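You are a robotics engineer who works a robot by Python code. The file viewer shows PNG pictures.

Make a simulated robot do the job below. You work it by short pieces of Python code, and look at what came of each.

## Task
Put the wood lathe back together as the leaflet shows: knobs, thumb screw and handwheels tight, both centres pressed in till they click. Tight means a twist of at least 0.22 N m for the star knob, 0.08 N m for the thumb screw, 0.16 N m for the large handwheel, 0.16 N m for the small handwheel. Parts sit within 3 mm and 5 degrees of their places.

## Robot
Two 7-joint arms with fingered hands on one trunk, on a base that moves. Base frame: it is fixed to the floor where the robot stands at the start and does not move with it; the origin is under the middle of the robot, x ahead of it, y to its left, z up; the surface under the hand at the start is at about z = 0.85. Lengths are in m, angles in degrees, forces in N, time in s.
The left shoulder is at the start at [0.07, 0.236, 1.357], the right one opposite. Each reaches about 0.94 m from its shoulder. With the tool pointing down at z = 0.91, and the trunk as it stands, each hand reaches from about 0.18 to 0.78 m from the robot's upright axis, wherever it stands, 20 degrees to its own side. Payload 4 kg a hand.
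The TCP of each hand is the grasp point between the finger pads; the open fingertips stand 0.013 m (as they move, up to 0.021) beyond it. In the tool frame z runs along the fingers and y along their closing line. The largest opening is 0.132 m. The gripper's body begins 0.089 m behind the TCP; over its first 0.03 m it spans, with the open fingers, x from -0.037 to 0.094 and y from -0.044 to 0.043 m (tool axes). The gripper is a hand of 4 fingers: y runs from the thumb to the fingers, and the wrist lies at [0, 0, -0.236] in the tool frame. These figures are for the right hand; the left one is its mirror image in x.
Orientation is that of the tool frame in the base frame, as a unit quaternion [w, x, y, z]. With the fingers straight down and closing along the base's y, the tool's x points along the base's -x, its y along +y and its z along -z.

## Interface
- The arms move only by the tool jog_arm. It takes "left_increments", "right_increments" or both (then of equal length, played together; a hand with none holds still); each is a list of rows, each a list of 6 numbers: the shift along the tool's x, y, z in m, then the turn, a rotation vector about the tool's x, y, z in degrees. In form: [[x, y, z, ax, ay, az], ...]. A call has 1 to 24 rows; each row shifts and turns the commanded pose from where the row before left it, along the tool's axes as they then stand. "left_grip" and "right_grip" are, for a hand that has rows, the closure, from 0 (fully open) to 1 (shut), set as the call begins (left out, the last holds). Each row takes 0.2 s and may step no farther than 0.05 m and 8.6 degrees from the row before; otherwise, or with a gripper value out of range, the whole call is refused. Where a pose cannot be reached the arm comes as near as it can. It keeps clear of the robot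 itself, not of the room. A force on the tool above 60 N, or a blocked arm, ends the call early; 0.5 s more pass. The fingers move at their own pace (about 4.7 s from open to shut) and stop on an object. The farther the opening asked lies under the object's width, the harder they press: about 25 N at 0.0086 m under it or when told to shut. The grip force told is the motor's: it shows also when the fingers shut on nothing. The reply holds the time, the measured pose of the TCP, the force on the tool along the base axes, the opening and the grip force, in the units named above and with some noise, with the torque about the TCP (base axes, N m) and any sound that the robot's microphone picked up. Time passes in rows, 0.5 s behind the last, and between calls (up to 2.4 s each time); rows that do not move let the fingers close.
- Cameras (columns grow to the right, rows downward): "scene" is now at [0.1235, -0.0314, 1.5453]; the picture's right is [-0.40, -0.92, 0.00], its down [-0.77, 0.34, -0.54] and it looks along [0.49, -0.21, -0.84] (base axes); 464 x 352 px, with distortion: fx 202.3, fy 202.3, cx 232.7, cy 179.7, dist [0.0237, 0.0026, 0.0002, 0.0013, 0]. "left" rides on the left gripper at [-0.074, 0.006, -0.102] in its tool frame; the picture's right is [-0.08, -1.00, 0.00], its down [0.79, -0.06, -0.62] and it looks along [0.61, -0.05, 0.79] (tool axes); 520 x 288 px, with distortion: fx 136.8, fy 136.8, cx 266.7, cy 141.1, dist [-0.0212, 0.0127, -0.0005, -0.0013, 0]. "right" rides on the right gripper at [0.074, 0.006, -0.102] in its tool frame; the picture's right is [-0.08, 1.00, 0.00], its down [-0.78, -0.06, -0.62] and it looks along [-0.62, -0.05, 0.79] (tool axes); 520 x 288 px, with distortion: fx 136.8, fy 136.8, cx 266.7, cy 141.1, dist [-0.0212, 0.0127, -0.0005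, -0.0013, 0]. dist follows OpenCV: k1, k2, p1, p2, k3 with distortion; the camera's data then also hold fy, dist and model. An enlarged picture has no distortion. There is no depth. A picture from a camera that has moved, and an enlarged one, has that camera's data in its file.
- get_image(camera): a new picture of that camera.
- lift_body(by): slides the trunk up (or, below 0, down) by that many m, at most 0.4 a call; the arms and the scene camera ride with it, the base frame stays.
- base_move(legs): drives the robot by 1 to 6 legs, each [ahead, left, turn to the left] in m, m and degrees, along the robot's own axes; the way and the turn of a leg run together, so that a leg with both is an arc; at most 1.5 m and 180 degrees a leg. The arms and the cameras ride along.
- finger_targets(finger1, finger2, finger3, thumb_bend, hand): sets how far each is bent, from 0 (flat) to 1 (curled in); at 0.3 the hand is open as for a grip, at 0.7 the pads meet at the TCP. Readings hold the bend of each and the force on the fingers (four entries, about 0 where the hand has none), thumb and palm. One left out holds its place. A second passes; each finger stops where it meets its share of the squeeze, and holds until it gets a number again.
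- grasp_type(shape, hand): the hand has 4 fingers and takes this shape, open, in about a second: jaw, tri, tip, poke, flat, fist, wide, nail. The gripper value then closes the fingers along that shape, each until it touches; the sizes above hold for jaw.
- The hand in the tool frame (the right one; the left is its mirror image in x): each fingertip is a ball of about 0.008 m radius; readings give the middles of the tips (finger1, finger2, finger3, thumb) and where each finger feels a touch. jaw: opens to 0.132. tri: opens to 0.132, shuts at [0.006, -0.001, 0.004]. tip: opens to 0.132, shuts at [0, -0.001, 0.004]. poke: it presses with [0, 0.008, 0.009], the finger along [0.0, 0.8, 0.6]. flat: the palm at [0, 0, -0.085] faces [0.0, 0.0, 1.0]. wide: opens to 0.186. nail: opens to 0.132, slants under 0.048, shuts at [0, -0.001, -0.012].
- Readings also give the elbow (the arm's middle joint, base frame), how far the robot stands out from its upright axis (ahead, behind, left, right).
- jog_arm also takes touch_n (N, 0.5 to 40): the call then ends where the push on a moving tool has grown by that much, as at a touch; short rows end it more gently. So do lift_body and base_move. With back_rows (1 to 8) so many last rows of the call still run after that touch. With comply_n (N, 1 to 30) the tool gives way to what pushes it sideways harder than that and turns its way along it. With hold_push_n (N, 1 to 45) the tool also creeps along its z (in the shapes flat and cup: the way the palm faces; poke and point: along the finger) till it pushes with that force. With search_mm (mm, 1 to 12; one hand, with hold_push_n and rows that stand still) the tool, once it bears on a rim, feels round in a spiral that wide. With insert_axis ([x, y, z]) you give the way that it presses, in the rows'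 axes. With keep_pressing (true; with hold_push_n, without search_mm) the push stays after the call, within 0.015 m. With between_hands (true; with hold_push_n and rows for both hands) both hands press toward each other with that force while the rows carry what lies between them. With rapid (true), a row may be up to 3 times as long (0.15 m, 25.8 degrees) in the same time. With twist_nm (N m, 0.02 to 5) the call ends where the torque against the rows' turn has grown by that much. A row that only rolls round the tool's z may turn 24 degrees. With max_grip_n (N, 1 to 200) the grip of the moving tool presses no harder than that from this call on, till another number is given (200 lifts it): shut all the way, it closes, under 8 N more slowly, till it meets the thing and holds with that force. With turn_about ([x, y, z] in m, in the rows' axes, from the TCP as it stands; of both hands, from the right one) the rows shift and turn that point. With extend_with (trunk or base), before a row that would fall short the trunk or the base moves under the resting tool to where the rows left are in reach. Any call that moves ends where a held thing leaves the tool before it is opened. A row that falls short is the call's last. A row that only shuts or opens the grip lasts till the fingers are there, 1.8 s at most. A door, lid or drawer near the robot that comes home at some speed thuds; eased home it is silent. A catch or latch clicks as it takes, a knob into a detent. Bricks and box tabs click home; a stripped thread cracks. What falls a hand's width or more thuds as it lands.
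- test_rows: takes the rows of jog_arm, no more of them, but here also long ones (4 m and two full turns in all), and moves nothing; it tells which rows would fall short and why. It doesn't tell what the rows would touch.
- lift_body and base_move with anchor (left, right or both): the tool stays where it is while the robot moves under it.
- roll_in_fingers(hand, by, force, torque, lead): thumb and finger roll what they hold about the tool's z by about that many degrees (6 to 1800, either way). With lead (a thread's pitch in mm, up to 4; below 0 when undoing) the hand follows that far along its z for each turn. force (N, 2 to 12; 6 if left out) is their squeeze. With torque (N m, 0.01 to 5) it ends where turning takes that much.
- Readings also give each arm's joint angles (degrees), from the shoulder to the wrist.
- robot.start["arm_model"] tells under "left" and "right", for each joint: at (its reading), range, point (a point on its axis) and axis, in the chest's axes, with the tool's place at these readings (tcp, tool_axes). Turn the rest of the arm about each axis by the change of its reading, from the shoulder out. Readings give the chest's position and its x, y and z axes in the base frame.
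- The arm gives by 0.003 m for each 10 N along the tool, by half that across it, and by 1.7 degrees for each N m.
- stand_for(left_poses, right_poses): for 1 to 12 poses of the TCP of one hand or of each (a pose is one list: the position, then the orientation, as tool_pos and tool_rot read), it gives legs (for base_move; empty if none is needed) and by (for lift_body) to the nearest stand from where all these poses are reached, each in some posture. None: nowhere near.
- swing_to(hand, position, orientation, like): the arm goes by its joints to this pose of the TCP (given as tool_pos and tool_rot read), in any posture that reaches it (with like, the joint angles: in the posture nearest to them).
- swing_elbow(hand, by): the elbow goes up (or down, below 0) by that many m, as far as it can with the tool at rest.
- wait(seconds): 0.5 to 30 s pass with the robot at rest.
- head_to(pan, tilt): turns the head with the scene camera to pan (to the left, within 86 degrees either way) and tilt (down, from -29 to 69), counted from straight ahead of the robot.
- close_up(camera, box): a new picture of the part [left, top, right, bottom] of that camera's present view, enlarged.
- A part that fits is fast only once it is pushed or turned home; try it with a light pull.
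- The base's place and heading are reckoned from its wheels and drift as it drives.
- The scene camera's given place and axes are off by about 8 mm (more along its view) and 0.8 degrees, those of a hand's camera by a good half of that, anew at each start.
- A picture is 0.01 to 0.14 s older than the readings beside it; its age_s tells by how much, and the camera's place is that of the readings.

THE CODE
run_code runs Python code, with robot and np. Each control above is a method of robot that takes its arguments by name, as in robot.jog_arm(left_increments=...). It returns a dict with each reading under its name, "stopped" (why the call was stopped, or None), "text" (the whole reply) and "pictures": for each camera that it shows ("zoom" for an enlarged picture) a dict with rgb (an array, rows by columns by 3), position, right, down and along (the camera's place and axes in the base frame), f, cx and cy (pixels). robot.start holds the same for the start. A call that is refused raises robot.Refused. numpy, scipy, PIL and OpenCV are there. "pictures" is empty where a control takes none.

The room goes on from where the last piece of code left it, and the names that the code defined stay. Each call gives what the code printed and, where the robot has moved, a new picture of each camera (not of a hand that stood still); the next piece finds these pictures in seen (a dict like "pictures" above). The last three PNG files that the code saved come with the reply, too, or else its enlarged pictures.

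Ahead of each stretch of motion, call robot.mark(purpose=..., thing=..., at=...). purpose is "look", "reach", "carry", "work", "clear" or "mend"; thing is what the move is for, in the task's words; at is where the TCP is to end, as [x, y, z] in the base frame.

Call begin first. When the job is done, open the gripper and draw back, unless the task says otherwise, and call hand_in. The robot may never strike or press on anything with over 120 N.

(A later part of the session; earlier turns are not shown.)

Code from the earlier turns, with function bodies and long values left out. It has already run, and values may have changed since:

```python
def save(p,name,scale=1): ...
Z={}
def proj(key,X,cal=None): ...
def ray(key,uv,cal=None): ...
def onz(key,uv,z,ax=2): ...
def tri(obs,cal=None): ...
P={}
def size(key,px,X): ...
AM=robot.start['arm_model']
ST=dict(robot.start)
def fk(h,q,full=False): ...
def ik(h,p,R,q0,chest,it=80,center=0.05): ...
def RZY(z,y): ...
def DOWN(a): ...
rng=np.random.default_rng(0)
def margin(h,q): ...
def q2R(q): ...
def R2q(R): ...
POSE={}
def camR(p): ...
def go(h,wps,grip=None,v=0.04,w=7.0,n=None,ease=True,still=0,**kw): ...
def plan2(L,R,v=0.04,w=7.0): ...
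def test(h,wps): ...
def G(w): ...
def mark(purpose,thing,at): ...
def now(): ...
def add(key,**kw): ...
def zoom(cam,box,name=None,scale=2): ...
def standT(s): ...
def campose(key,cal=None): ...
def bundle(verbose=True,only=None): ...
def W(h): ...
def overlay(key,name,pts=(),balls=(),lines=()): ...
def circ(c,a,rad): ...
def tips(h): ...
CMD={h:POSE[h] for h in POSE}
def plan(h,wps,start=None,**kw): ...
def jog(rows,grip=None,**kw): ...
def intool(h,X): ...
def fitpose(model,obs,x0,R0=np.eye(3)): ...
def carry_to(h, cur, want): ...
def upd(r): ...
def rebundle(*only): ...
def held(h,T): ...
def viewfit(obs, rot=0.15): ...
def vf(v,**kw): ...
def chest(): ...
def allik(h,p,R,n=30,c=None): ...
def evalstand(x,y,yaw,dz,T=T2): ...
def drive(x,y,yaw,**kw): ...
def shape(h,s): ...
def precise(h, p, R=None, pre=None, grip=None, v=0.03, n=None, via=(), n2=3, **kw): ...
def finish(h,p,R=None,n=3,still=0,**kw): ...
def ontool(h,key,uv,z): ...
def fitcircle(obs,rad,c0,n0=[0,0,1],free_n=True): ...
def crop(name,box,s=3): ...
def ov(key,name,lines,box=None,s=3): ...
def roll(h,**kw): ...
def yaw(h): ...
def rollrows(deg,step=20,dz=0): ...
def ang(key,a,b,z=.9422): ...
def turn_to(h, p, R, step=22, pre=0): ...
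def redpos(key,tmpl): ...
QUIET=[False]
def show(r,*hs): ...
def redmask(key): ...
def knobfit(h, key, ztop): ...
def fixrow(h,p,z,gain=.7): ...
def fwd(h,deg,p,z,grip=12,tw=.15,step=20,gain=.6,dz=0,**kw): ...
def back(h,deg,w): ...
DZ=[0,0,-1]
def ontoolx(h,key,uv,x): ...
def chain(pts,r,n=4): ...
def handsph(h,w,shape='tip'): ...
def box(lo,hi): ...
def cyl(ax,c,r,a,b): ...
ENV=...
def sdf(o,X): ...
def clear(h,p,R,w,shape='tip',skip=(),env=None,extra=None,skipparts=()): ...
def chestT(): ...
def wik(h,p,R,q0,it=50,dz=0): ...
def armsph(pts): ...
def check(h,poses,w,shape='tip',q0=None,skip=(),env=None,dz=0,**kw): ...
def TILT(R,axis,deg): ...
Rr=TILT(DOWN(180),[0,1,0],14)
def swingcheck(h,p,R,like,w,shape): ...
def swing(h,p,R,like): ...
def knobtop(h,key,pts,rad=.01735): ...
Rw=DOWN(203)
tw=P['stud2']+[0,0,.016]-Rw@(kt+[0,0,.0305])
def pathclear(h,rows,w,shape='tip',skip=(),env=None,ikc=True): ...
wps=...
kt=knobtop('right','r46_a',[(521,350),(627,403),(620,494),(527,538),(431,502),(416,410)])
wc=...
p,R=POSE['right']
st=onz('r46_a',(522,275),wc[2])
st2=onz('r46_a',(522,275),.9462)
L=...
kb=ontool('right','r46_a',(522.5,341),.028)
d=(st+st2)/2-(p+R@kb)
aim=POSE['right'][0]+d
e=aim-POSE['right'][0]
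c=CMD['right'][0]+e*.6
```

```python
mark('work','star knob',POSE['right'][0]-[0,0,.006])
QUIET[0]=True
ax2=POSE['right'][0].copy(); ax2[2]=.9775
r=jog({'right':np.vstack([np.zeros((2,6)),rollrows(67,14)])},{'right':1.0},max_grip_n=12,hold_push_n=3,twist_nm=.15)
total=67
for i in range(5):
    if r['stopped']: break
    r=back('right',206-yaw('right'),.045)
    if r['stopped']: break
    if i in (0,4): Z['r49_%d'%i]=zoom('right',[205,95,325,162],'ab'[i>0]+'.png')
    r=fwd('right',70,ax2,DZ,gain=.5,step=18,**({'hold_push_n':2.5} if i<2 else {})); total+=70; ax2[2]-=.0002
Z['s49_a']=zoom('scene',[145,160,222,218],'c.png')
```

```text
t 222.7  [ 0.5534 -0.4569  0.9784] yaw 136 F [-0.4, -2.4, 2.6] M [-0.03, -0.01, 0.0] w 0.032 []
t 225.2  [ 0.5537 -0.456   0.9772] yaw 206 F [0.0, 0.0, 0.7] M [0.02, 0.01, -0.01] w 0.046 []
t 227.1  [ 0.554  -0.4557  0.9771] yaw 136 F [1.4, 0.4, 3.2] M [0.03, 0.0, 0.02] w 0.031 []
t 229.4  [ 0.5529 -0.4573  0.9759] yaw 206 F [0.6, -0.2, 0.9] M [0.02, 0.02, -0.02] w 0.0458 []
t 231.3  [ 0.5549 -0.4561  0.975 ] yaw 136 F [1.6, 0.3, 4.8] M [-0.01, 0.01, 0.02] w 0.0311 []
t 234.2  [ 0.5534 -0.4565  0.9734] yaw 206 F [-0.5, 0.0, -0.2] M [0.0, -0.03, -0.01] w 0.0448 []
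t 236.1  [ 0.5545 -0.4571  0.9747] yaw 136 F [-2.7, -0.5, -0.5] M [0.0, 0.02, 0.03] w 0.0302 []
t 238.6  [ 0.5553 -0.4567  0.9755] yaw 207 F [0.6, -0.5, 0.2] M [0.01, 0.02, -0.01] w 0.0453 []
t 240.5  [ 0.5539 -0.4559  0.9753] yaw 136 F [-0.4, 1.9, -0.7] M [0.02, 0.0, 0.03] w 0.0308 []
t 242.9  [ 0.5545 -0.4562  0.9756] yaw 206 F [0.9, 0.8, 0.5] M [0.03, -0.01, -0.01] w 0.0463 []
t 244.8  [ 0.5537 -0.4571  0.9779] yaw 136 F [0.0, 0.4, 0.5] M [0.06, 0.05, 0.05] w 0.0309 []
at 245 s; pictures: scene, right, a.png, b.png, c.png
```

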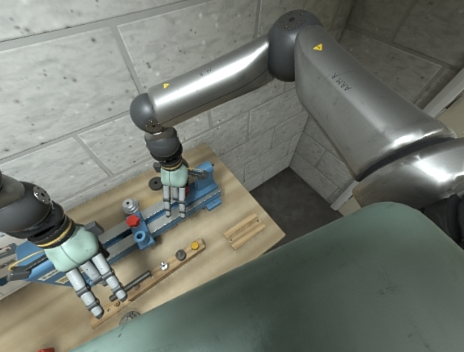

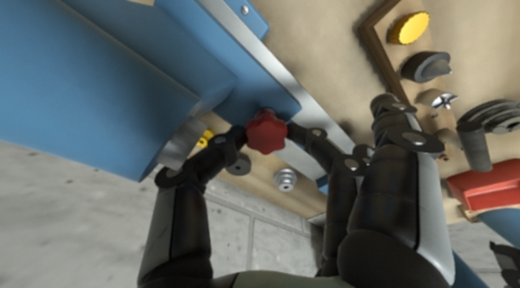

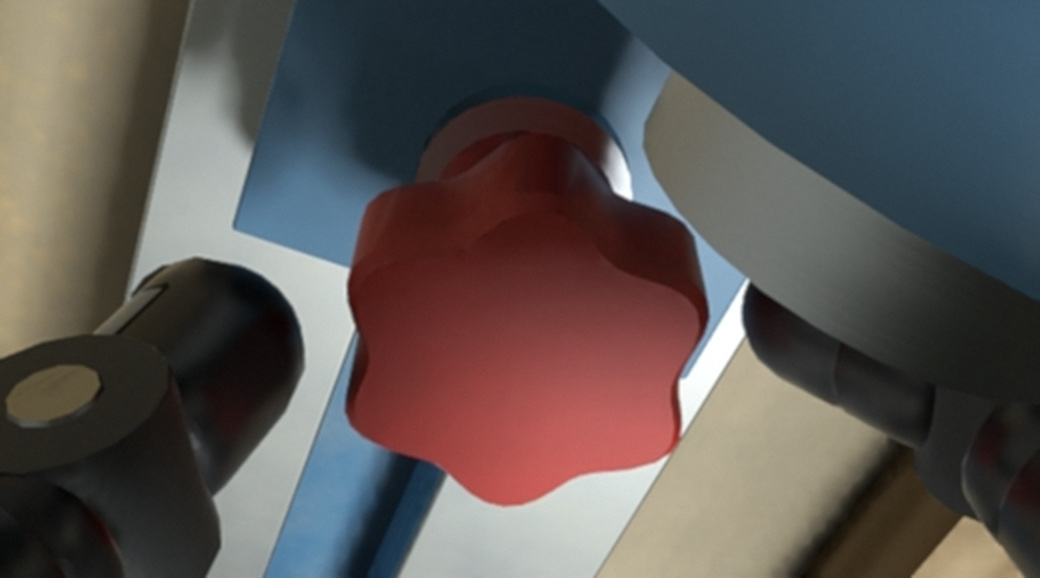

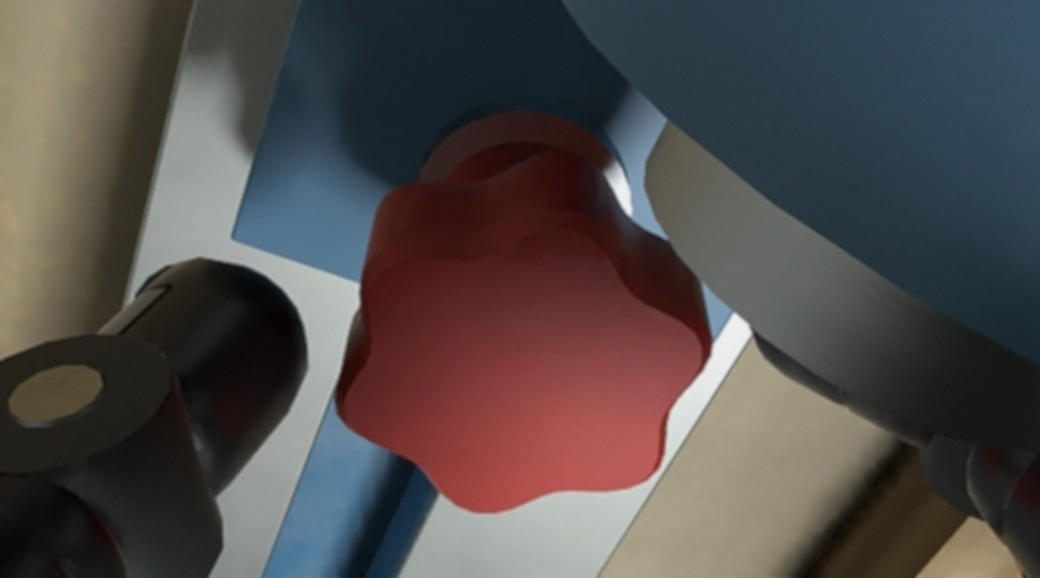

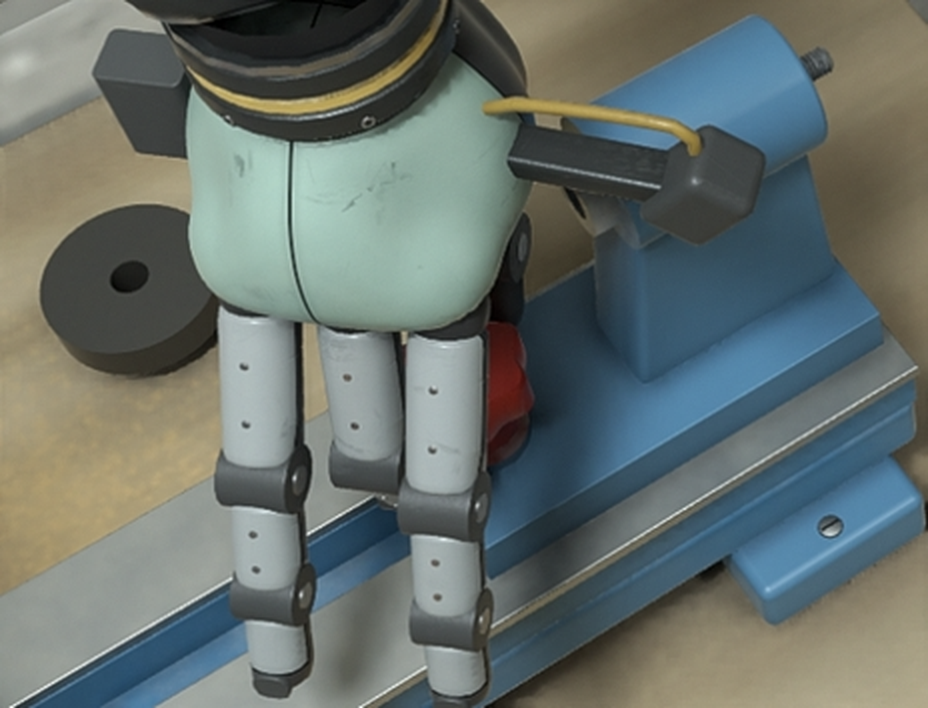

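```python
ax2=np.array([.5541,-.4566,.9765])
for i in range(24):
    r=back('right',202-yaw('right'),.045)
    if r['stopped']: break
    r=fwd('right',62,ax2,DZ,gain=.4,step=16); ax2[2]=max(ax2[2]-.0002,.973)
    if r['stopped'] or np.linalg.norm(r['right_wrist_force'])>8: break
print(i)
Z['r50_a']=zoom('right',[205,95,325,162],'a.png');Z['s50_a']=zoom('scene',[145,160,222,218],'c.png')
```

```text
t 247.0  [ 0.5533 -0.457   0.9781] yaw 202 F [0.3, -0.4, 0.6] M [-0.02, -0.01, 0.02] w 0.0453 []
t 248.8  [ 0.5544 -0.4552  0.9747] yaw 140 F [-1.9, 0.3, 0.2] M [0.04, 0.01, 0.03] w 0.0308 []
t 251.1  [ 0.555  -0.4587  0.9754] yaw 202 F [0.8, -0.3, -0.2] M [0.0, -0.01, 0.01] w 0.0457 []
t 253.0  [ 0.5538 -0.4571  0.976 ] yaw 140 F [1.8, 1.4, -0.1] M [0.03, -0.03, 0.07] w 0.0319 []
t 255.3  [ 0.5534 -0.4568  0.9769] yaw 202 F [-1.0, -0.6, -0.4] M [0.0, 0.03, -0.02] w 0.0451 []
t 257.9  [ 0.5537 -0.4571  0.9766] yaw 140 F [-2.8, -0.4, 0.4] M [0.02, 0.01, 0.02] w 0.0294 []
t 260.2  [ 0.5551 -0.4565  0.9755] yaw 202 F [0.1, 0.6, 0.4] M [-0.01, 0.07, 0.0] w 0.0445 []
t 262.8  [ 0.5545 -0.4574  0.975 ] yaw 140 F [0.2, -0.1, 0.1] M [0.0, 0.02, 0.02] w 0.0294 []
t 265.1  [ 0.554  -0.4568  0.9764] yaw 202 F [-0.4, -0.1, 0.1] M [0.01, 0.0, -0.03] w 0.0447 []
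t 267.8  [ 0.5546 -0.4565  0.9763] yaw 140 F [-0.3, -0.9, 0.0] M [-0.02, 0.05, 0.01] w 0.0297 []
t 270.1  [ 0.5522 -0.4565  0.9771] yaw 202 F [-0.4, -0.1, 0.2] M [-0.01, 0.01, -0.04] w 0.0445 []
t 272.4  [ 0.5558 -0.4567  0.9747] yaw 140 F [-0.2, -1.8, 0.3] M [-0.02, 0.02, 0.07] w 0.0297 []
t 274.7  [ 0.5546 -0.4561  0.9759] yaw 202 F [0.1, -0.6, 0.3] M [0.0, 0.0, 0.02] w 0.0437 []
t 276.8  [ 0.555  -0.4564  0.9749] yaw 140 F [0.2, -2.2, -0.4] M [0.04, 0.03, 0.06] w 0.0296 []
t 279.8  [ 0.5559 -0.4568  0.9746] yaw 202 F [-0.1, 0.4, -0.3] M [0.04, 0.02, 0.02] w 0.044 []
t 281.7  [ 0.5547 -0.4566  0.9748] yaw 140 F [0.2, -0.7, -0.3] M [0.06, -0.03, 0.07] w 0.0299 []
t 284.0  [ 0.5546 -0.4562  0.9753] yaw 202 F [-0.6, -0.8, 0.2] M [-0.02, -0.01, 0.01] w 0.0449 []
t 285.8  [ 0.5545 -0.4565  0.9755] yaw 140 F [-0.5, -1.4, -0.5] M [-0.01, 0.02, 0.0] w 0.029 []
t 288.1  [ 0.5535 -0.4564  0.9754] yaw 202 F [0.5, 0.2, -0.2] M [0.01, 0.04, -0.03] w 0.044 []
t 290.0  [ 0.5543 -0.4564  0.974 ] yaw 140 F [-2.2, 0.1, 1.1] M [0.04, 0.01, 0.04] w 0.0299 []
t 292.4  [ 0.5555 -0.4569  0.9756] yaw 202 F [0.4, 0.7, 0.4] M [0.03, -0.02, -0.01] w 0.0453 []
t 294.3  [ 0.5546 -0.4558  0.9729] yaw 140 F [-0.6, 0.7, -0.9] M [0.01, 0.02, 0.04] w 0.0307 []
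t 296.6  [ 0.5541 -0.4565  0.9745] yaw 202 F [-1.3, 0.1, 0.0] M [0.01, -0.01, -0.03] w 0.0449 []
t 298.5  [ 0.5546 -0.4563  0.9743] yaw 140 F [1.1, 0.2, 0.1] M [-0.01, 0.01, 0.04] w 0.0301 []
t 300.8  [ 0.5541 -0.4569  0.9745] yaw 202 F [0.0, -1.5, 0.8] M [-0.02, 0.01, -0.02] w 0.0455 []
t 302.7  [ 0.553  -0.4565  0.9741] yaw 140 F [-1.3, 0.5, 0.1] M [0.03, -0.02, 0.07] w 0.0306 []
t 304.8  [ 0.5539 -0.4568  0.9743] yaw 202 F [0.2, 0.8, -0.1] M [0.02, 0.04, 0.01] w 0.0461 []
t 307.6  [ 0.5538 -0.4562  0.9737] yaw 140 F [1.7, 1.8, -0.7] M [-0.01, -0.01, 0.02] w 0.0303 []
t 309.7  [ 0.5525 -0.4558  0.9739] yaw 202 F [0.5, 0.2, -0.1] M [-0.04, 0.02, 0.01] w 0.0442 []
t 312.4  [ 0.5537 -0.4575  0.9722] yaw 140 F [-2.1, 0.2, 0.5] M [-0.02, 0.01, 0.01] w 0.0296 []
t 314.7  [ 0.5536 -0.456   0.9734] yaw 202 F [-0.4, -0.2, -0.1] M [0.02, -0.04, 0.03] w 0.045 []
t 316.5  [ 0.5531 -0.4571  0.9722] yaw 140 F [-2.4, -0.1, 0.5] M [0.0, 0.02, 0.03] w 0.0309 []
t 318.6  [ 0.5553 -0.4564  0.974 ] yaw 202 F [0.7, 0.1, 0.0] M [0.01, 0.03, 0.0] w 0.0452 []
t 321.3  [ 0.5535 -0.4554  0.9728] yaw 140 F [-2.2, -0.1, 0.1] M [0.0, 0.02, 0.05] w 0.0309 []
t 323.4  [ 0.5548 -0.4561  0.9735] yaw 203 F [0.0, 0.8, 0.1] M [-0.03, -0.02, -0.01] w 0.0449 []
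t 326.1  [ 0.5529 -0.4565  0.9734] yaw 140 F [-2.3, 2.0, -0.5] M [0.02, 0.02, 0.05] w 0.0306 []
t 328.4  [ 0.5539 -0.4564  0.9738] yaw 202 F [0.2, 0.2, 0.4] M [-0.01, 0.03, 0.01] w 0.0453 []
t 330.3  [ 0.5528 -0.4586  0.973 ] yaw 140 F [-2.4, 1.1, 0.0] M [0.02, -0.02, 0.1] w 0.0318 []
t 332.4  [ 0.5529 -0.4576  0.9719] yaw 202 F [0.1, -0.1, 1.1] M [-0.01, 0.03, 0.01] w 0.0448 []
t 334.9 stopped in row 6 (right hand): the torque grew by the amount asked; th [ 0.5534 -0.4566  0.9726] yaw 173 F [0.0, -0.6, 0.3] M [0.0, -0.02, -0.05] w 0.0289 []
19
at 335 s; pictures: scene, right, a.png, c.png
```

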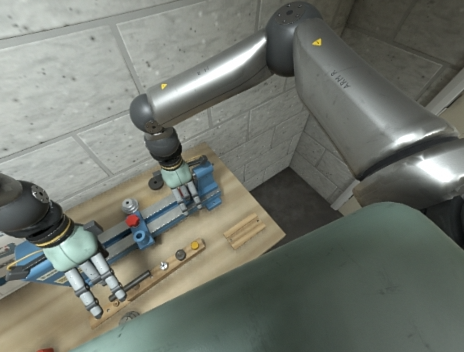

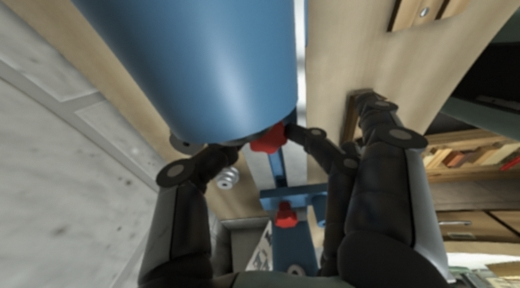

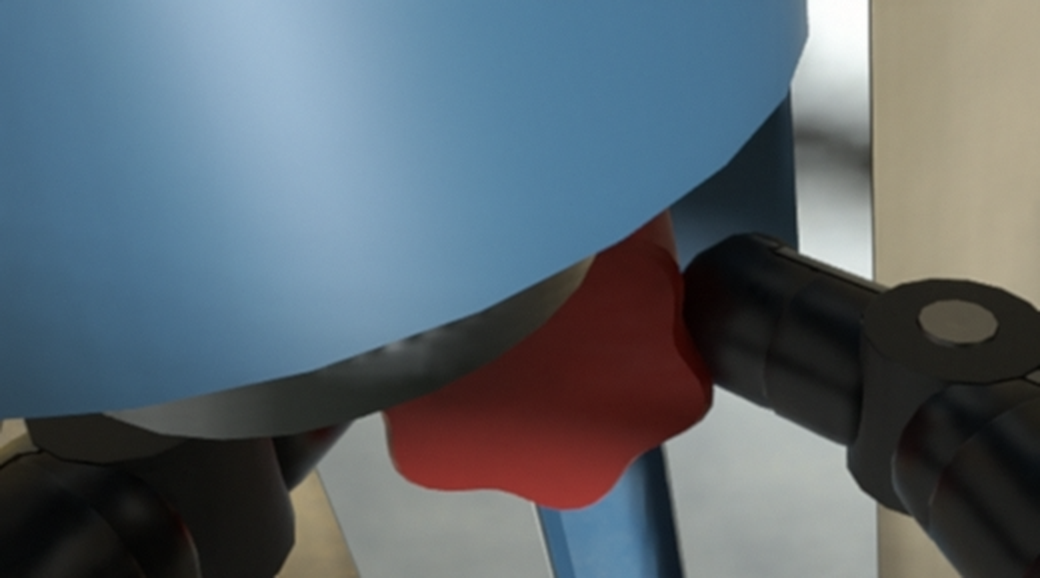

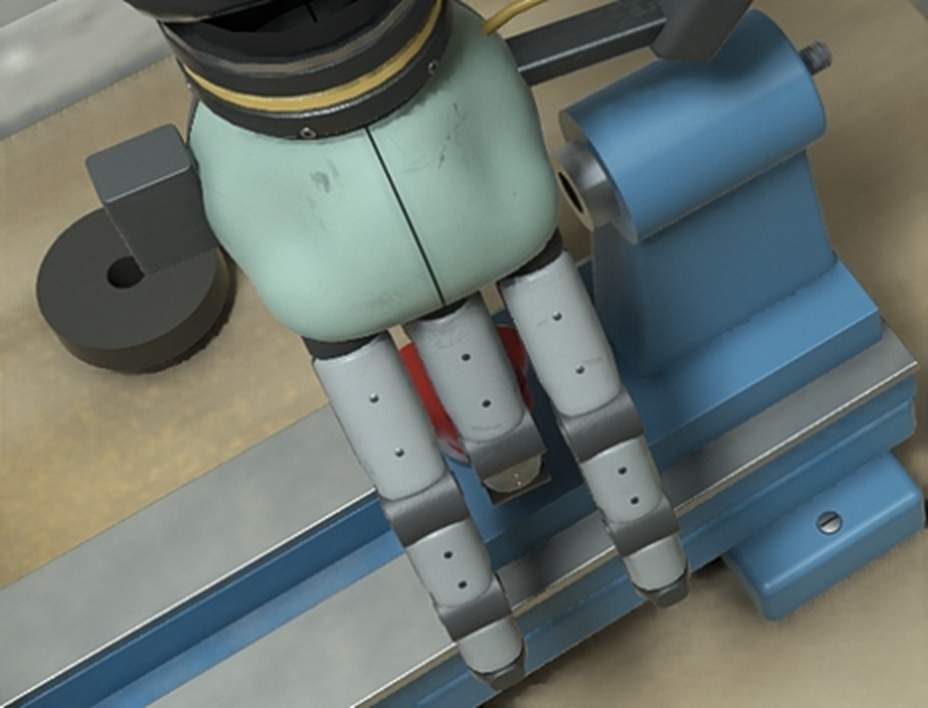

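```python
r=jog({'right':np.vstack([np.zeros((3,6)),rollrows(27,1.5)])},{'right':1.0},max_grip_n=25,twist_nm=.36)
print(r['right_grip_force'],r['right_finger forces'])
Z['r51_a']=zoom('right',[205,95,325,162],'a.png')
```

```text
t 339.0 stopped in row 13 (right hand): the torque grew by the amount asked; t [ 0.5539 -0.4566  0.9736] yaw 163 F [0.8, -1.4, 0.1] M [0.0, 0.1, 0.21] w 0.029 []
25.1 [0.0, 23.6, 0.1, 0.1, 25.0, 0.0]
at 339 s; pictures: scene, right, a.png
```

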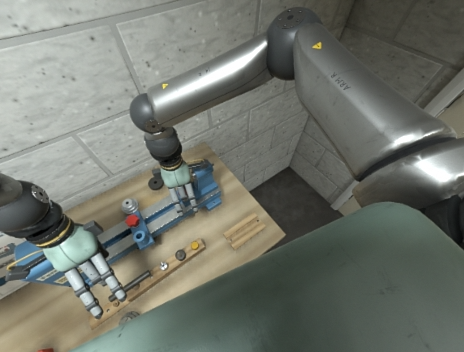

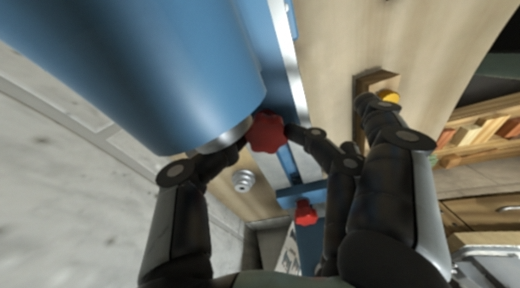

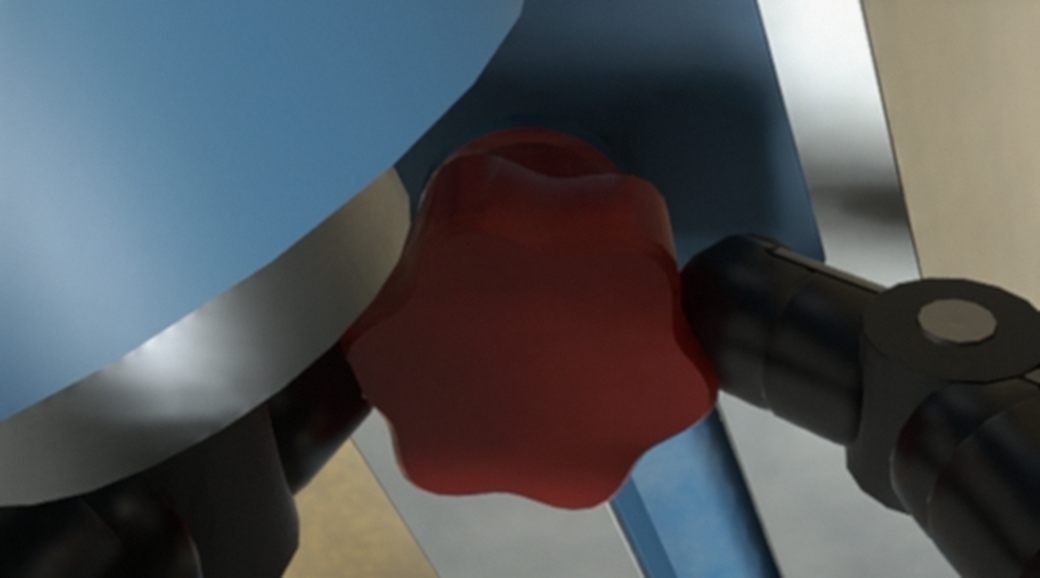

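```python
r=jog({'right':np.vstack([rollrows(5.5,1.9),np.zeros((2,6))])})
Z['r52_a']=zoom('right',[205,95,325,162],'a.png')
```

```text
t 340.1  [ 0.5552 -0.4571  0.9721] yaw 158 F [-1.0, -0.2, -0.2] M [0.02, 0.06, 0.39] w 0.0289 []
at 340 s; pictures: scene, right, a.png
```

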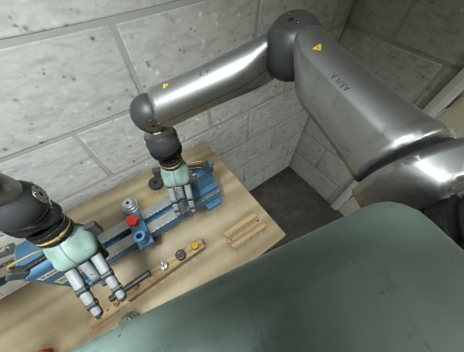

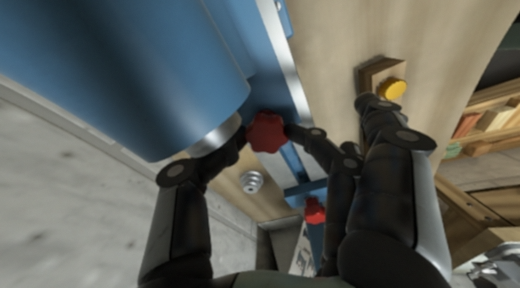

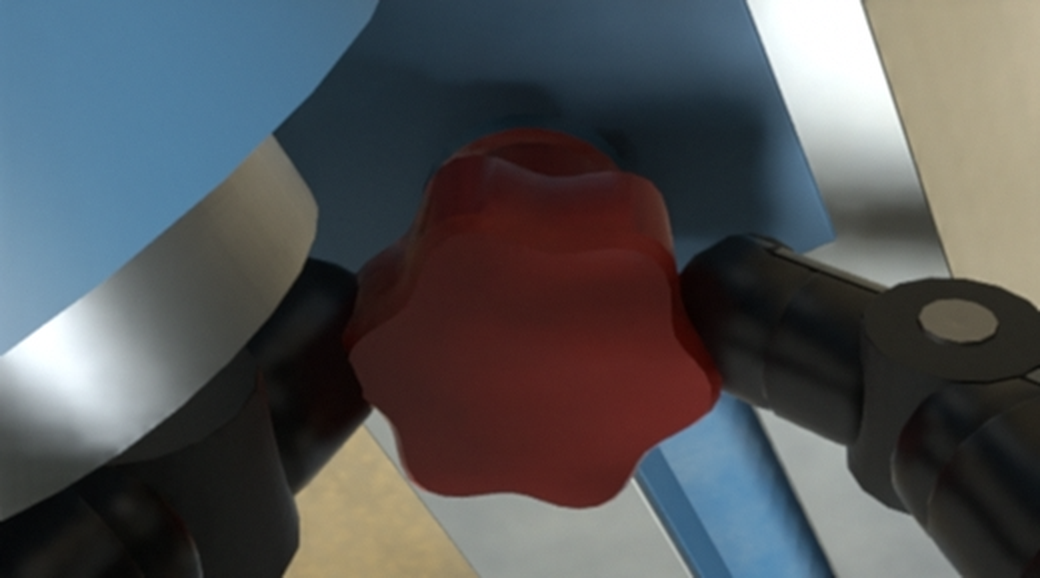

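```python
QUIET[0]=False
ENV['knob2']=cyl(2,[.5542,-.4556],.0185,.94,.9765); ENV['cracked']=cyl(2,[.3365,-.145],.029,.85,.882)
E5={k:v for k,v in ENV.items() if k not in('bar','thumbs')}; E5['bar2']=cyl(1,[.4925,1.015],.0087,-.339,-.227); E5['rpost']=cyl(2,[.4925,-.283],.008,.98,1.015)
print('thumb pick')
for a in range(-40,241,20): print(a,clear('right',[.405,-.399,.895],DOWN(a),.036,env=E5,skip=['rack']),wik('right',[.405,-.399,.895],DOWN(a),ST['right_joint angles'])[0].round(0))
def FW(a): return RZY([1,0,0],[0,np.sin(np.radians(a)),np.cos(np.radians(a))])
print('thumb turn (angle from up toward +y)')
for a in range(-180,180,15): print(a,clear('right',[.455,-.283,.9707],FW(a),.034,env=E5),clear('right',[.455,-.283,.9707],FW(a),.034,env=E5,skip=['banjo','post']))
print('ik'); 
c,Rc=chestT(); lo,hi=np.array(AM['right']['range']).T; out=[]
for i in range(40):
    q,e,pts=wik('right',[.43,-.283,.9707],FW(40),lo+(hi-lo)*rng.random(7))
    if e<1e-3: out.append((q,pts))
for q,pts in sorted(out,key=lambda o:o[0][0]): print(q.round(0),round(margin('right',q)),pts[3].round(2),pts[4].round(2))
```

```text
thumb pick
-40 (-0.0002, 'idle', 'bed') [  89.    2. -118.  112.  -64.  -12. -134.]
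-20 (-0.0112, 'idle', 'bed') [ 67.   8. -96. 110. -84. -25. 172.]
0 (-0.0095, 'idle', 'bed') [  71.    8. -100.  110.  -84.  -22.  172.]
20 (-0.0112, 'idle', 'bed') [  81.    5. -110.  111.  -73.  -16.  164.]
40 (-0.0002, 'idle', 'bed') [  83.    4. -113.  112.  -71.  -15.  144.]
60 (0.0013, 'mid', 'live') [  85.    4. -114.  112.  -69.  -14.  125.]
80 (-0.0145, 'idle', 'drive') [  86.    3. -115.  112.  -68.  -13.  105.]
100 (-0.0145, 'idle', 'drive') [  86.    3. -115.  112.  -67.  -13.   85.]
120 (0.0013, 'mid', 'live') [  86.    3. -116.  112.  -67.  -13.   65.]
140 (0.0138, 'mid', 'live') [  86.    3. -116.  112.  -67.  -13.   45.]
160 (0.0234, 'mid', 'live') [  86.    3. -116.  112.  -67.  -13.   25.]
180 (0.03, 'mid', 'table') [  86.    3. -116.  112.  -67.  -13.    5.]
200 (0.0225, 'thumb', 'live') [  86.    3. -116.  112.  -67.  -13.  -15.]
220 (0.0126, 'thumb', 'live') [  86.    3. -116.  112.  -67.  -13.  -35.]
240 (0.001, 'thumb', 'live') [  86.    3. -116.  112.  -67.  -13.  -55.]
thumb turn (angle from up toward +y)
-180 (-0.0072, 'idle', 'drive') (-0.0072, 'idle', 'drive')
-165 (-0.0063, 'idle', 'drive') (-0.0063, 'idle', 'drive')
-150 (-0.0156, 'idle', 'drive') (-0.0156, 'idle', 'drive')
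-135 (-0.0051, 'idle', 'drive') (-0.0051, 'idle', 'drive')
-120 (-0.0005, 'idle', 'live') (-0.0005, 'idle', 'live')
-105 (-0.0008, 'idle', 'cone') (-0.0008, 'idle', 'cone')
-90 (0.0147, 'mid', 'post') (0.0152, 'idle', 'cone')
-75 (0.0142, 'mid', 'post') (0.0177, 'idle', 'bar2')
-60 (0.0117, 'thumb', 'banjo') (0.0174, 'idle', 'bar2')
-45 (0.0084, 'thumb', 'banjo') (0.019, 'mid', 'rpost')
-30 (0.0067, 'thumb', 'banjo') (0.0165, 'idle', 'bar2')
-15 (0.0045, 'thumb', 'drive') (0.0045, 'thumb', 'drive')
0 (-0.0036, 'thumb', 'drive') (-0.0036, 'thumb', 'drive')
15 (-0.0018, 'thumb', 'drive') (-0.0018, 'thumb', 'drive')
30 (0.0051, 'thumb', 'drive') (0.0051, 'thumb', 'drive')
45 (0.0084, 'thumb', 'banjo') (0.0154, 'thumb', 'cone')
60 (0.0117, 'thumb', 'banjo') (0.0164, 'thumb', 'cone')
75 (0.0142, 'mid', 'post') (0.0177, 'idle', 'bar2')
90 (0.0147, 'mid', 'post') (0.0217, 'cam', 'rack')
105 (0.0142, 'mid', 'post') (0.0221, 'cam', 'rack')
120 (0.0119, 'mid', 'banjo') (0.0161, 'idle', 'rack')
135 (0.0043, 'idle', 'rack') (0.0043, 'idle', 'rack')
150 (-0.0036, 'idle', 'drive') (-0.0036, 'idle', 'drive')
165 (-0.0162, 'idle', 'drive') (-0.0162, 'idle', 'drive')
ik
[-44. -13. -45.  99.  16.  30. -71.] 10 [-0.09 -0.45  1.1 ] [ 0.13 -0.3   1.  ]
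[-44. -13. -45.  99.  17.  30. -70.] 10 [-0.09 -0.45  1.1 ] [ 0.13 -0.3   1.  ]
[-37.  -8. -54.  98.  31.  27. -63.] 15 [-0.07 -0.48  1.08] [ 0.12 -0.3   1.  ]
[-35.  -6. -57.  98.  36.  26. -60.] 17 [-0.07 -0.49  1.07] [ 0.12 -0.3   1.  ]
[-32.  -5. -60.  97.  42.  25. -58.] 18 [-0.05 -0.51  1.06] [ 0.12 -0.29  1.  ]
[-29.  -3. -64.  96.  46.  23. -55.] 20 [-0.04 -0.51  1.05] [ 0.12 -0.29  1.  ]
[-28.  -3. -65.  96.  49.  23. -54.] 20 [-0.04 -0.52  1.05] [ 0.12 -0.29  1.  ]
[-25.  -2. -68.  95.  53.  21. -52.] 21 [-0.03 -0.53  1.04] [ 0.12 -0.29  1.  ]
[-25.  -2. -69.  95.  53.  21. -52.] 21 [-0.03 -0.53  1.04] [ 0.12 -0.29  1.  ]
[-25.  -2. -69.  95.  53.  21. -52.] 21 [-0.02 -0.53  1.04] [ 0.12 -0.29  1.  ]
[-25.  -2. -69.  95.  54.  21. -52.] 21 [-0.02 -0.53  1.04] [ 0.12 -0.29  1.  ]
[-25.  -2. -69.  95.  54.  21. -52.] 21 [-0.02 -0.53  1.04] [ 0.12 -0.29  1.  ]
[-25.  -2. -69.  95.  54.  21. -52.] 21 [-0.02 -0.53  1.04] [ 0.12 -0.29  1.  ]
[-24.  -2. -69.  95.  54.  21. -52.] 21 [-0.02 -0.53  1.04] [ 0.12 -0.29  1.  ]
at 340 s; pictures: none, as the robot has not moved
```

```python
mark('clear','star knob',[.42,-.44,1.0])
r=jog({'right':np.zeros((1,6))},{'right':G(.048)})
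r=shape('left','jaw')
bc=np.array([.4048,-.2025,.9265]); tw=bc-Rr@[0,-.0005,.004]
mark('reach','tool rest',tw)
p=CMD['right'][0]
rows=plan2([(tw+[.005,0,.035],Rr)],[(p+[0,.004,.035],None),([.49,-.44,1.015],DOWN(160)),([.415,-.43,.98],DOWN(160))],v=.018)
if pathclear('right',rows['right'],.048,skip=['knob2'])>.005:
    r=jog(rows,{'left':G(.042)})
    Z['l53_a']=zoom('left',[195,20,335,190],'a.png')
    Z['r53_a']=zoom('right',[205,85,345,163],'b.png')
    Z['s53_a']=zoom('scene',[80,225,175,297],'c.png')
```

```text
t 341.8 stopped: None
  * right_mean force [-0.45, 0.03, 0.03]
  * right joints allow a turn about the tool's z of [170.0, -190.0]
  right pos [ 0.5557 -0.4578  0.9726] cmd-pos [-1.8  1.3  1. ] z [-0.0034  0.0009 -1.    ] y [-0.9186  0.3951  0.0035]
   F [-0.1, -0.4, -0.5] M [0.0, 0.0, 0.01] w 0.0487 gf 0.0 ff [0.0, 0.1, 0.0, 0.0, 0.0, 0.0] q [95.7, 9.9, -110.5, 94.7, -70.1, 4.0, 5.9]
t 342.7 stopped: None
  left pos [ 0.4398 -0.2066  1.0399] cmd-pos [ 0.2 -3.4  0.1] z [-0.2402  0.0029 -0.9707] y [-0.9707  0.0083  0.2402]
   F [0.0, 0.2, 0.9] M [-0.03, 0.02, 0.02] w 0.1318 gf 0.0 ff [0.0, 0.0, 0.0, 0.1, 0.1, 0.1] q [112.8, 49.6, -120.1, 135.2, -70.3, 15.4, 3.6]
[[-0.023, 0.0744, 0.0049], [-0.0003, 0.0723, 0.0047], [0.0231, 0.0745, 0.0047], [0.0001, -0.0716, 0.005]] [0.29, 0.31, 0.29, 0.31]
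clear [22, 27, 29, 27, 27, 31, 38, 46, 55, 64, 69, 70] (0.0228, 'mid', 'tbase') 
 margins [16, 16, 17, 17, 17, 18, 18, 19, 19, 19, 19, 19] [ 102.    8. -114.  122.  -65.   -2.   29.]
t 346.2 stopped: None
  * left joints allow a turn about the tool's z of [170.0, -170.0]
  * right joints allow a turn about the tool's z of [140.0, -210.0]
  left pos [ 0.411  -0.1995  0.9671] cmd-pos [-0.7 -3.  -1.6] z [-0.2408  0.001  -0.9706] y [-0.9705  0.0081  0.2408]
   F [-0.2, -0.7, 0.2] M [-0.04, -0.05, 0.02] w 0.0421 gf 0.1 ff [0.0, 0.0, 0.0, 0.0, 0.1, 0.0] q [101.9, 48.9, -124.5, 135.1, -65.5, 1.8, 2.7]
  right pos [ 0.4163 -0.43    0.9789] cmd-pos [-1.3 -0.   1.1] z [ 0.0014  0.0005 -1.    ] y [-0.936   0.3519 -0.0011]
   F [-0.8, -0.7, 1.0] M [0.01, 0.04, -0.02] w 0.0487 gf 0.0 ff [0.1, 0.0, 0.0, 0.0, 0.1, 0.1] q [97.8, 9.4, -110.6, 122.1, -69.5, -3.8, 29.4]
at 346 s; pictures: scene, right, left, a.png, b.png, c.png
```

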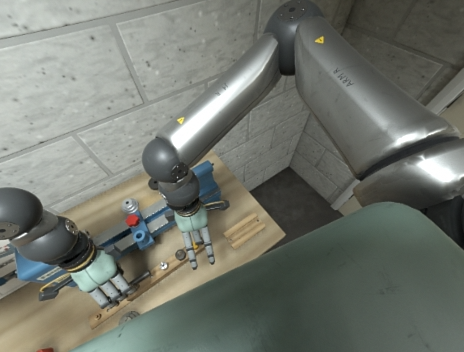

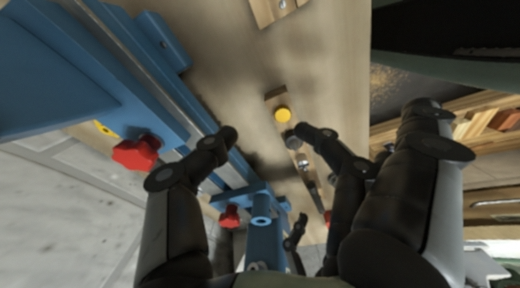

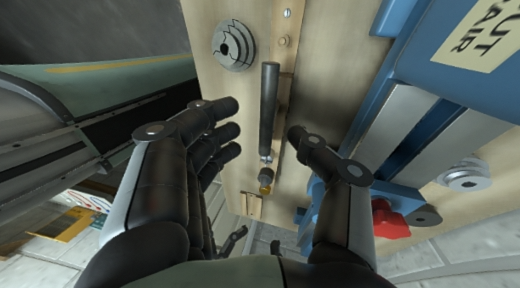

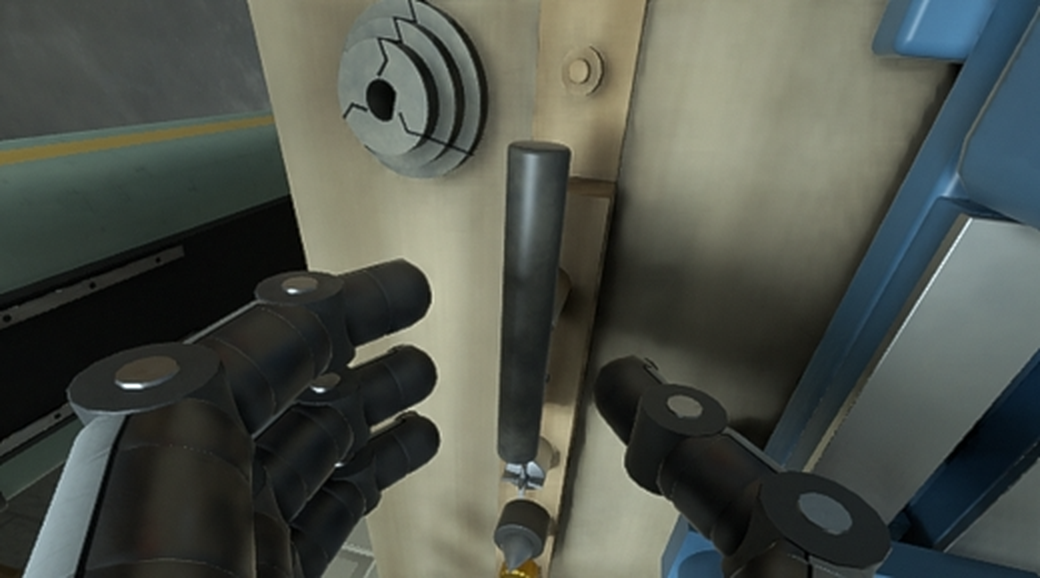

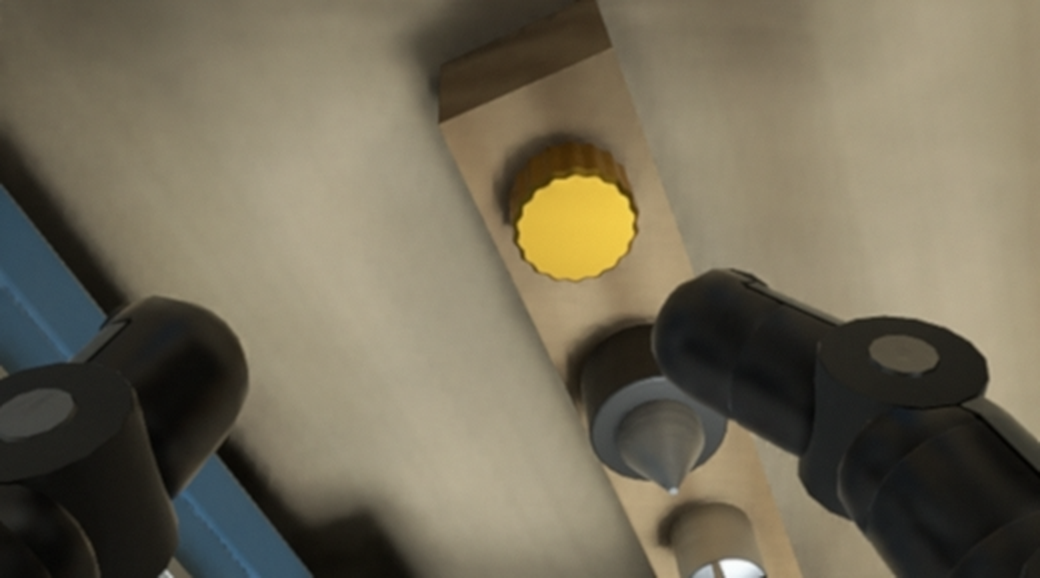

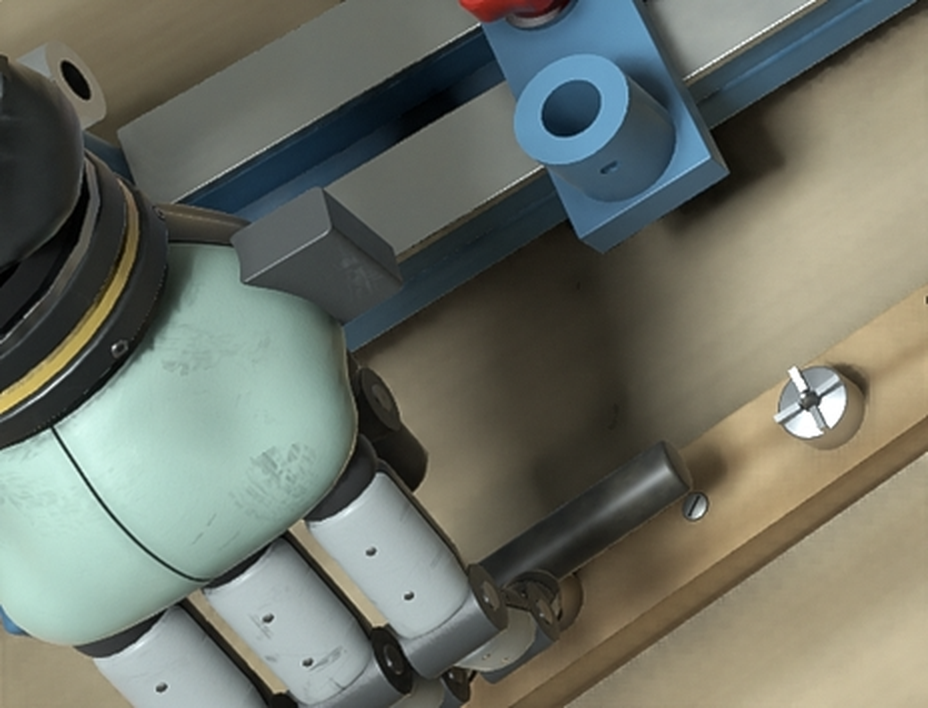

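```python
def cylL(a,b,r,key=None):
    a=np.array(a,float);b=np.array(b,float); return [circ(a,b-a,r),circ(b,b-a,r)]
def restL(c,R=np.eye(3),r=.008,ln=.045): c=np.array(c); return cylL(c+R@[0,.055,0],c-R@[0,.055,0],r)+[circ(c-R@[0,0,ln],R[:,2],.008)]
bc=np.array([.4048,-.2025,.9265])
ov('l53_a','a.png',restL(bc)+[circ(P['peg2'],[0,0,1],.0035)],(440,30,640,490),2); ov('l2_rack','b.png',restL(bc),(220,320,420,570),3); ov('s9_a','c.png',restL(bc),(380,230,880,520),2)
```

```text
at 346 s; pictures: a.png, b.png, c.png
```

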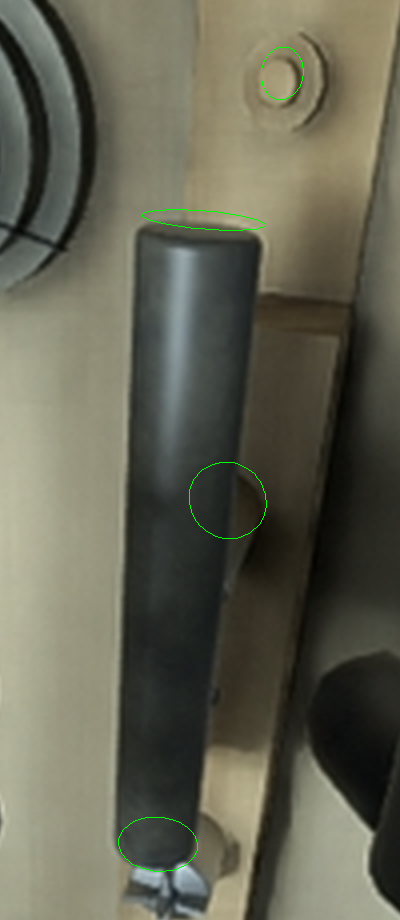

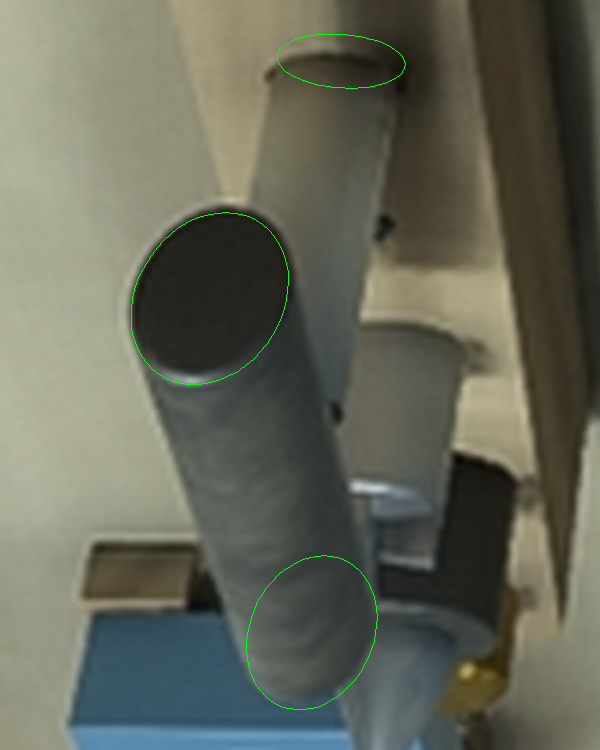

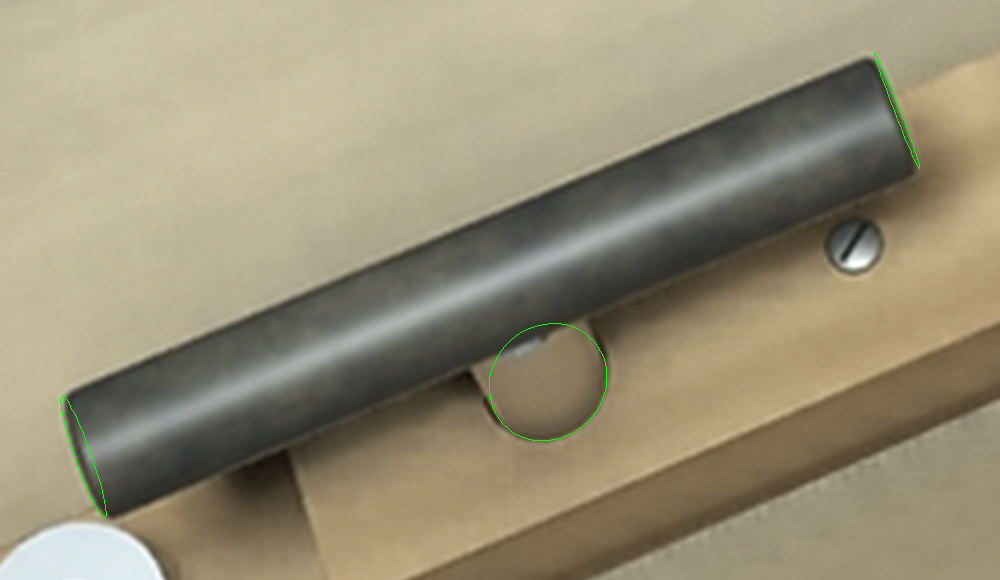

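```python
tw=np.array([.4042,-.203,.926])-Rr@[0,-.001,.004]
r=finish('left',tw,n=5,still=1,touch_n=4)
r=jog({'left':np.zeros((1,6))},{'left':1.0},max_grip_n=20)
if not r.get('left_touch'): r=jog({'left':np.zeros((2,6))})
Z['l54_a']=zoom('left',[195,20,335,190],'a.png'); print(intool('left',[.4042,-.203,.9265]))
mark('carry','tool rest',[.4925,-.283,1.018])
p=CMD['left'][0]
r=go('left',[(p+[0,0,.045],None)],v=.008,touch_n=8)
Z['l55_a']=zoom('left',[195,20,335,190],'b.png')
Z['r55_a']=zoom('right',[260,160,350,270],'c.png')
```

```text
t 348.2 stopped: None
  * left joints allow a turn about the tool's z of [170.0, -170.0]
  left pos [ 0.4037 -0.2026  0.9296] cmd-pos [-0.2 -3.5 -1. ] z [-0.24    0.0047 -0.9708] y [-0.9707  0.0082  0.24  ]
   F [-0.2, -0.5, -0.4] M [0.01, -0.04, 0.02] w 0.0421 gf 0.2 ff [0.0, 0.0, 0.0, 0.0, 0.0, 0.0] q [93.6, 47.6, -123.5, 131.7, -64.3, -4.3, 0.7]
t 350.2 stopped: None
  * left_mean force [-0.04, -0.08, 0.29]
  * left_touch [[-0.0226, 0.0067, 0.0032], [-0.0002, 0.0064, 0.0041], [0.0224, 0.0059, 0.0043], [0.0003, -0.0104, 0.0039]]
  * left joints allow a turn about the tool's z of [170.0, -170.0]
  left pos [ 0.4039 -0.2026  0.9294] cmd-pos [-0.4 -3.4 -0.8] z [-0.2391  0.0044 -0.971 ] y [-0.971   0.008   0.2391]
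   F [0.1, 0.5, -0.4] M [0.0, -0.02, 0.01] w 0.0135 gf 20.0 ff [5.4, 6.0, 5.2, 0.0, 17.0, 0.0] q [93.6, 47.6, -123.5, 131.7, -64.3, -4.4, 0.7]
[ 0.0004 -0.001   0.0027]
t 352.5 stopped: None
  * left_touch [[-0.0228, 0.0072, 0.0043], [0.0, 0.0075, 0.0038], [0.0237, 0.0063, 0.0038], [-0.0004, -0.0095, 0.004]]
  * left joints allow a turn about the tool's z of [180.0, -170.0]
  left pos [ 0.405  -0.2028  0.9738] cmd-pos [-1.6 -3.2 -0.3] z [-0.2401  0.0012 -0.9708] y [-0.9707  0.0085  0.2401]
   F [0.6, -0.1, -3.4] M [-0.01, 0.01, -0.03] w 0.0137 gf 19.7 ff [5.3, 6.4, 5.1, 0.1, 17.4, 0.0] q [99.2, 49.6, -120.1, 136.5, -68.4, 1.4, 4.5]
at 352 s; pictures: scene, left, a.png, b.png, c.png
```

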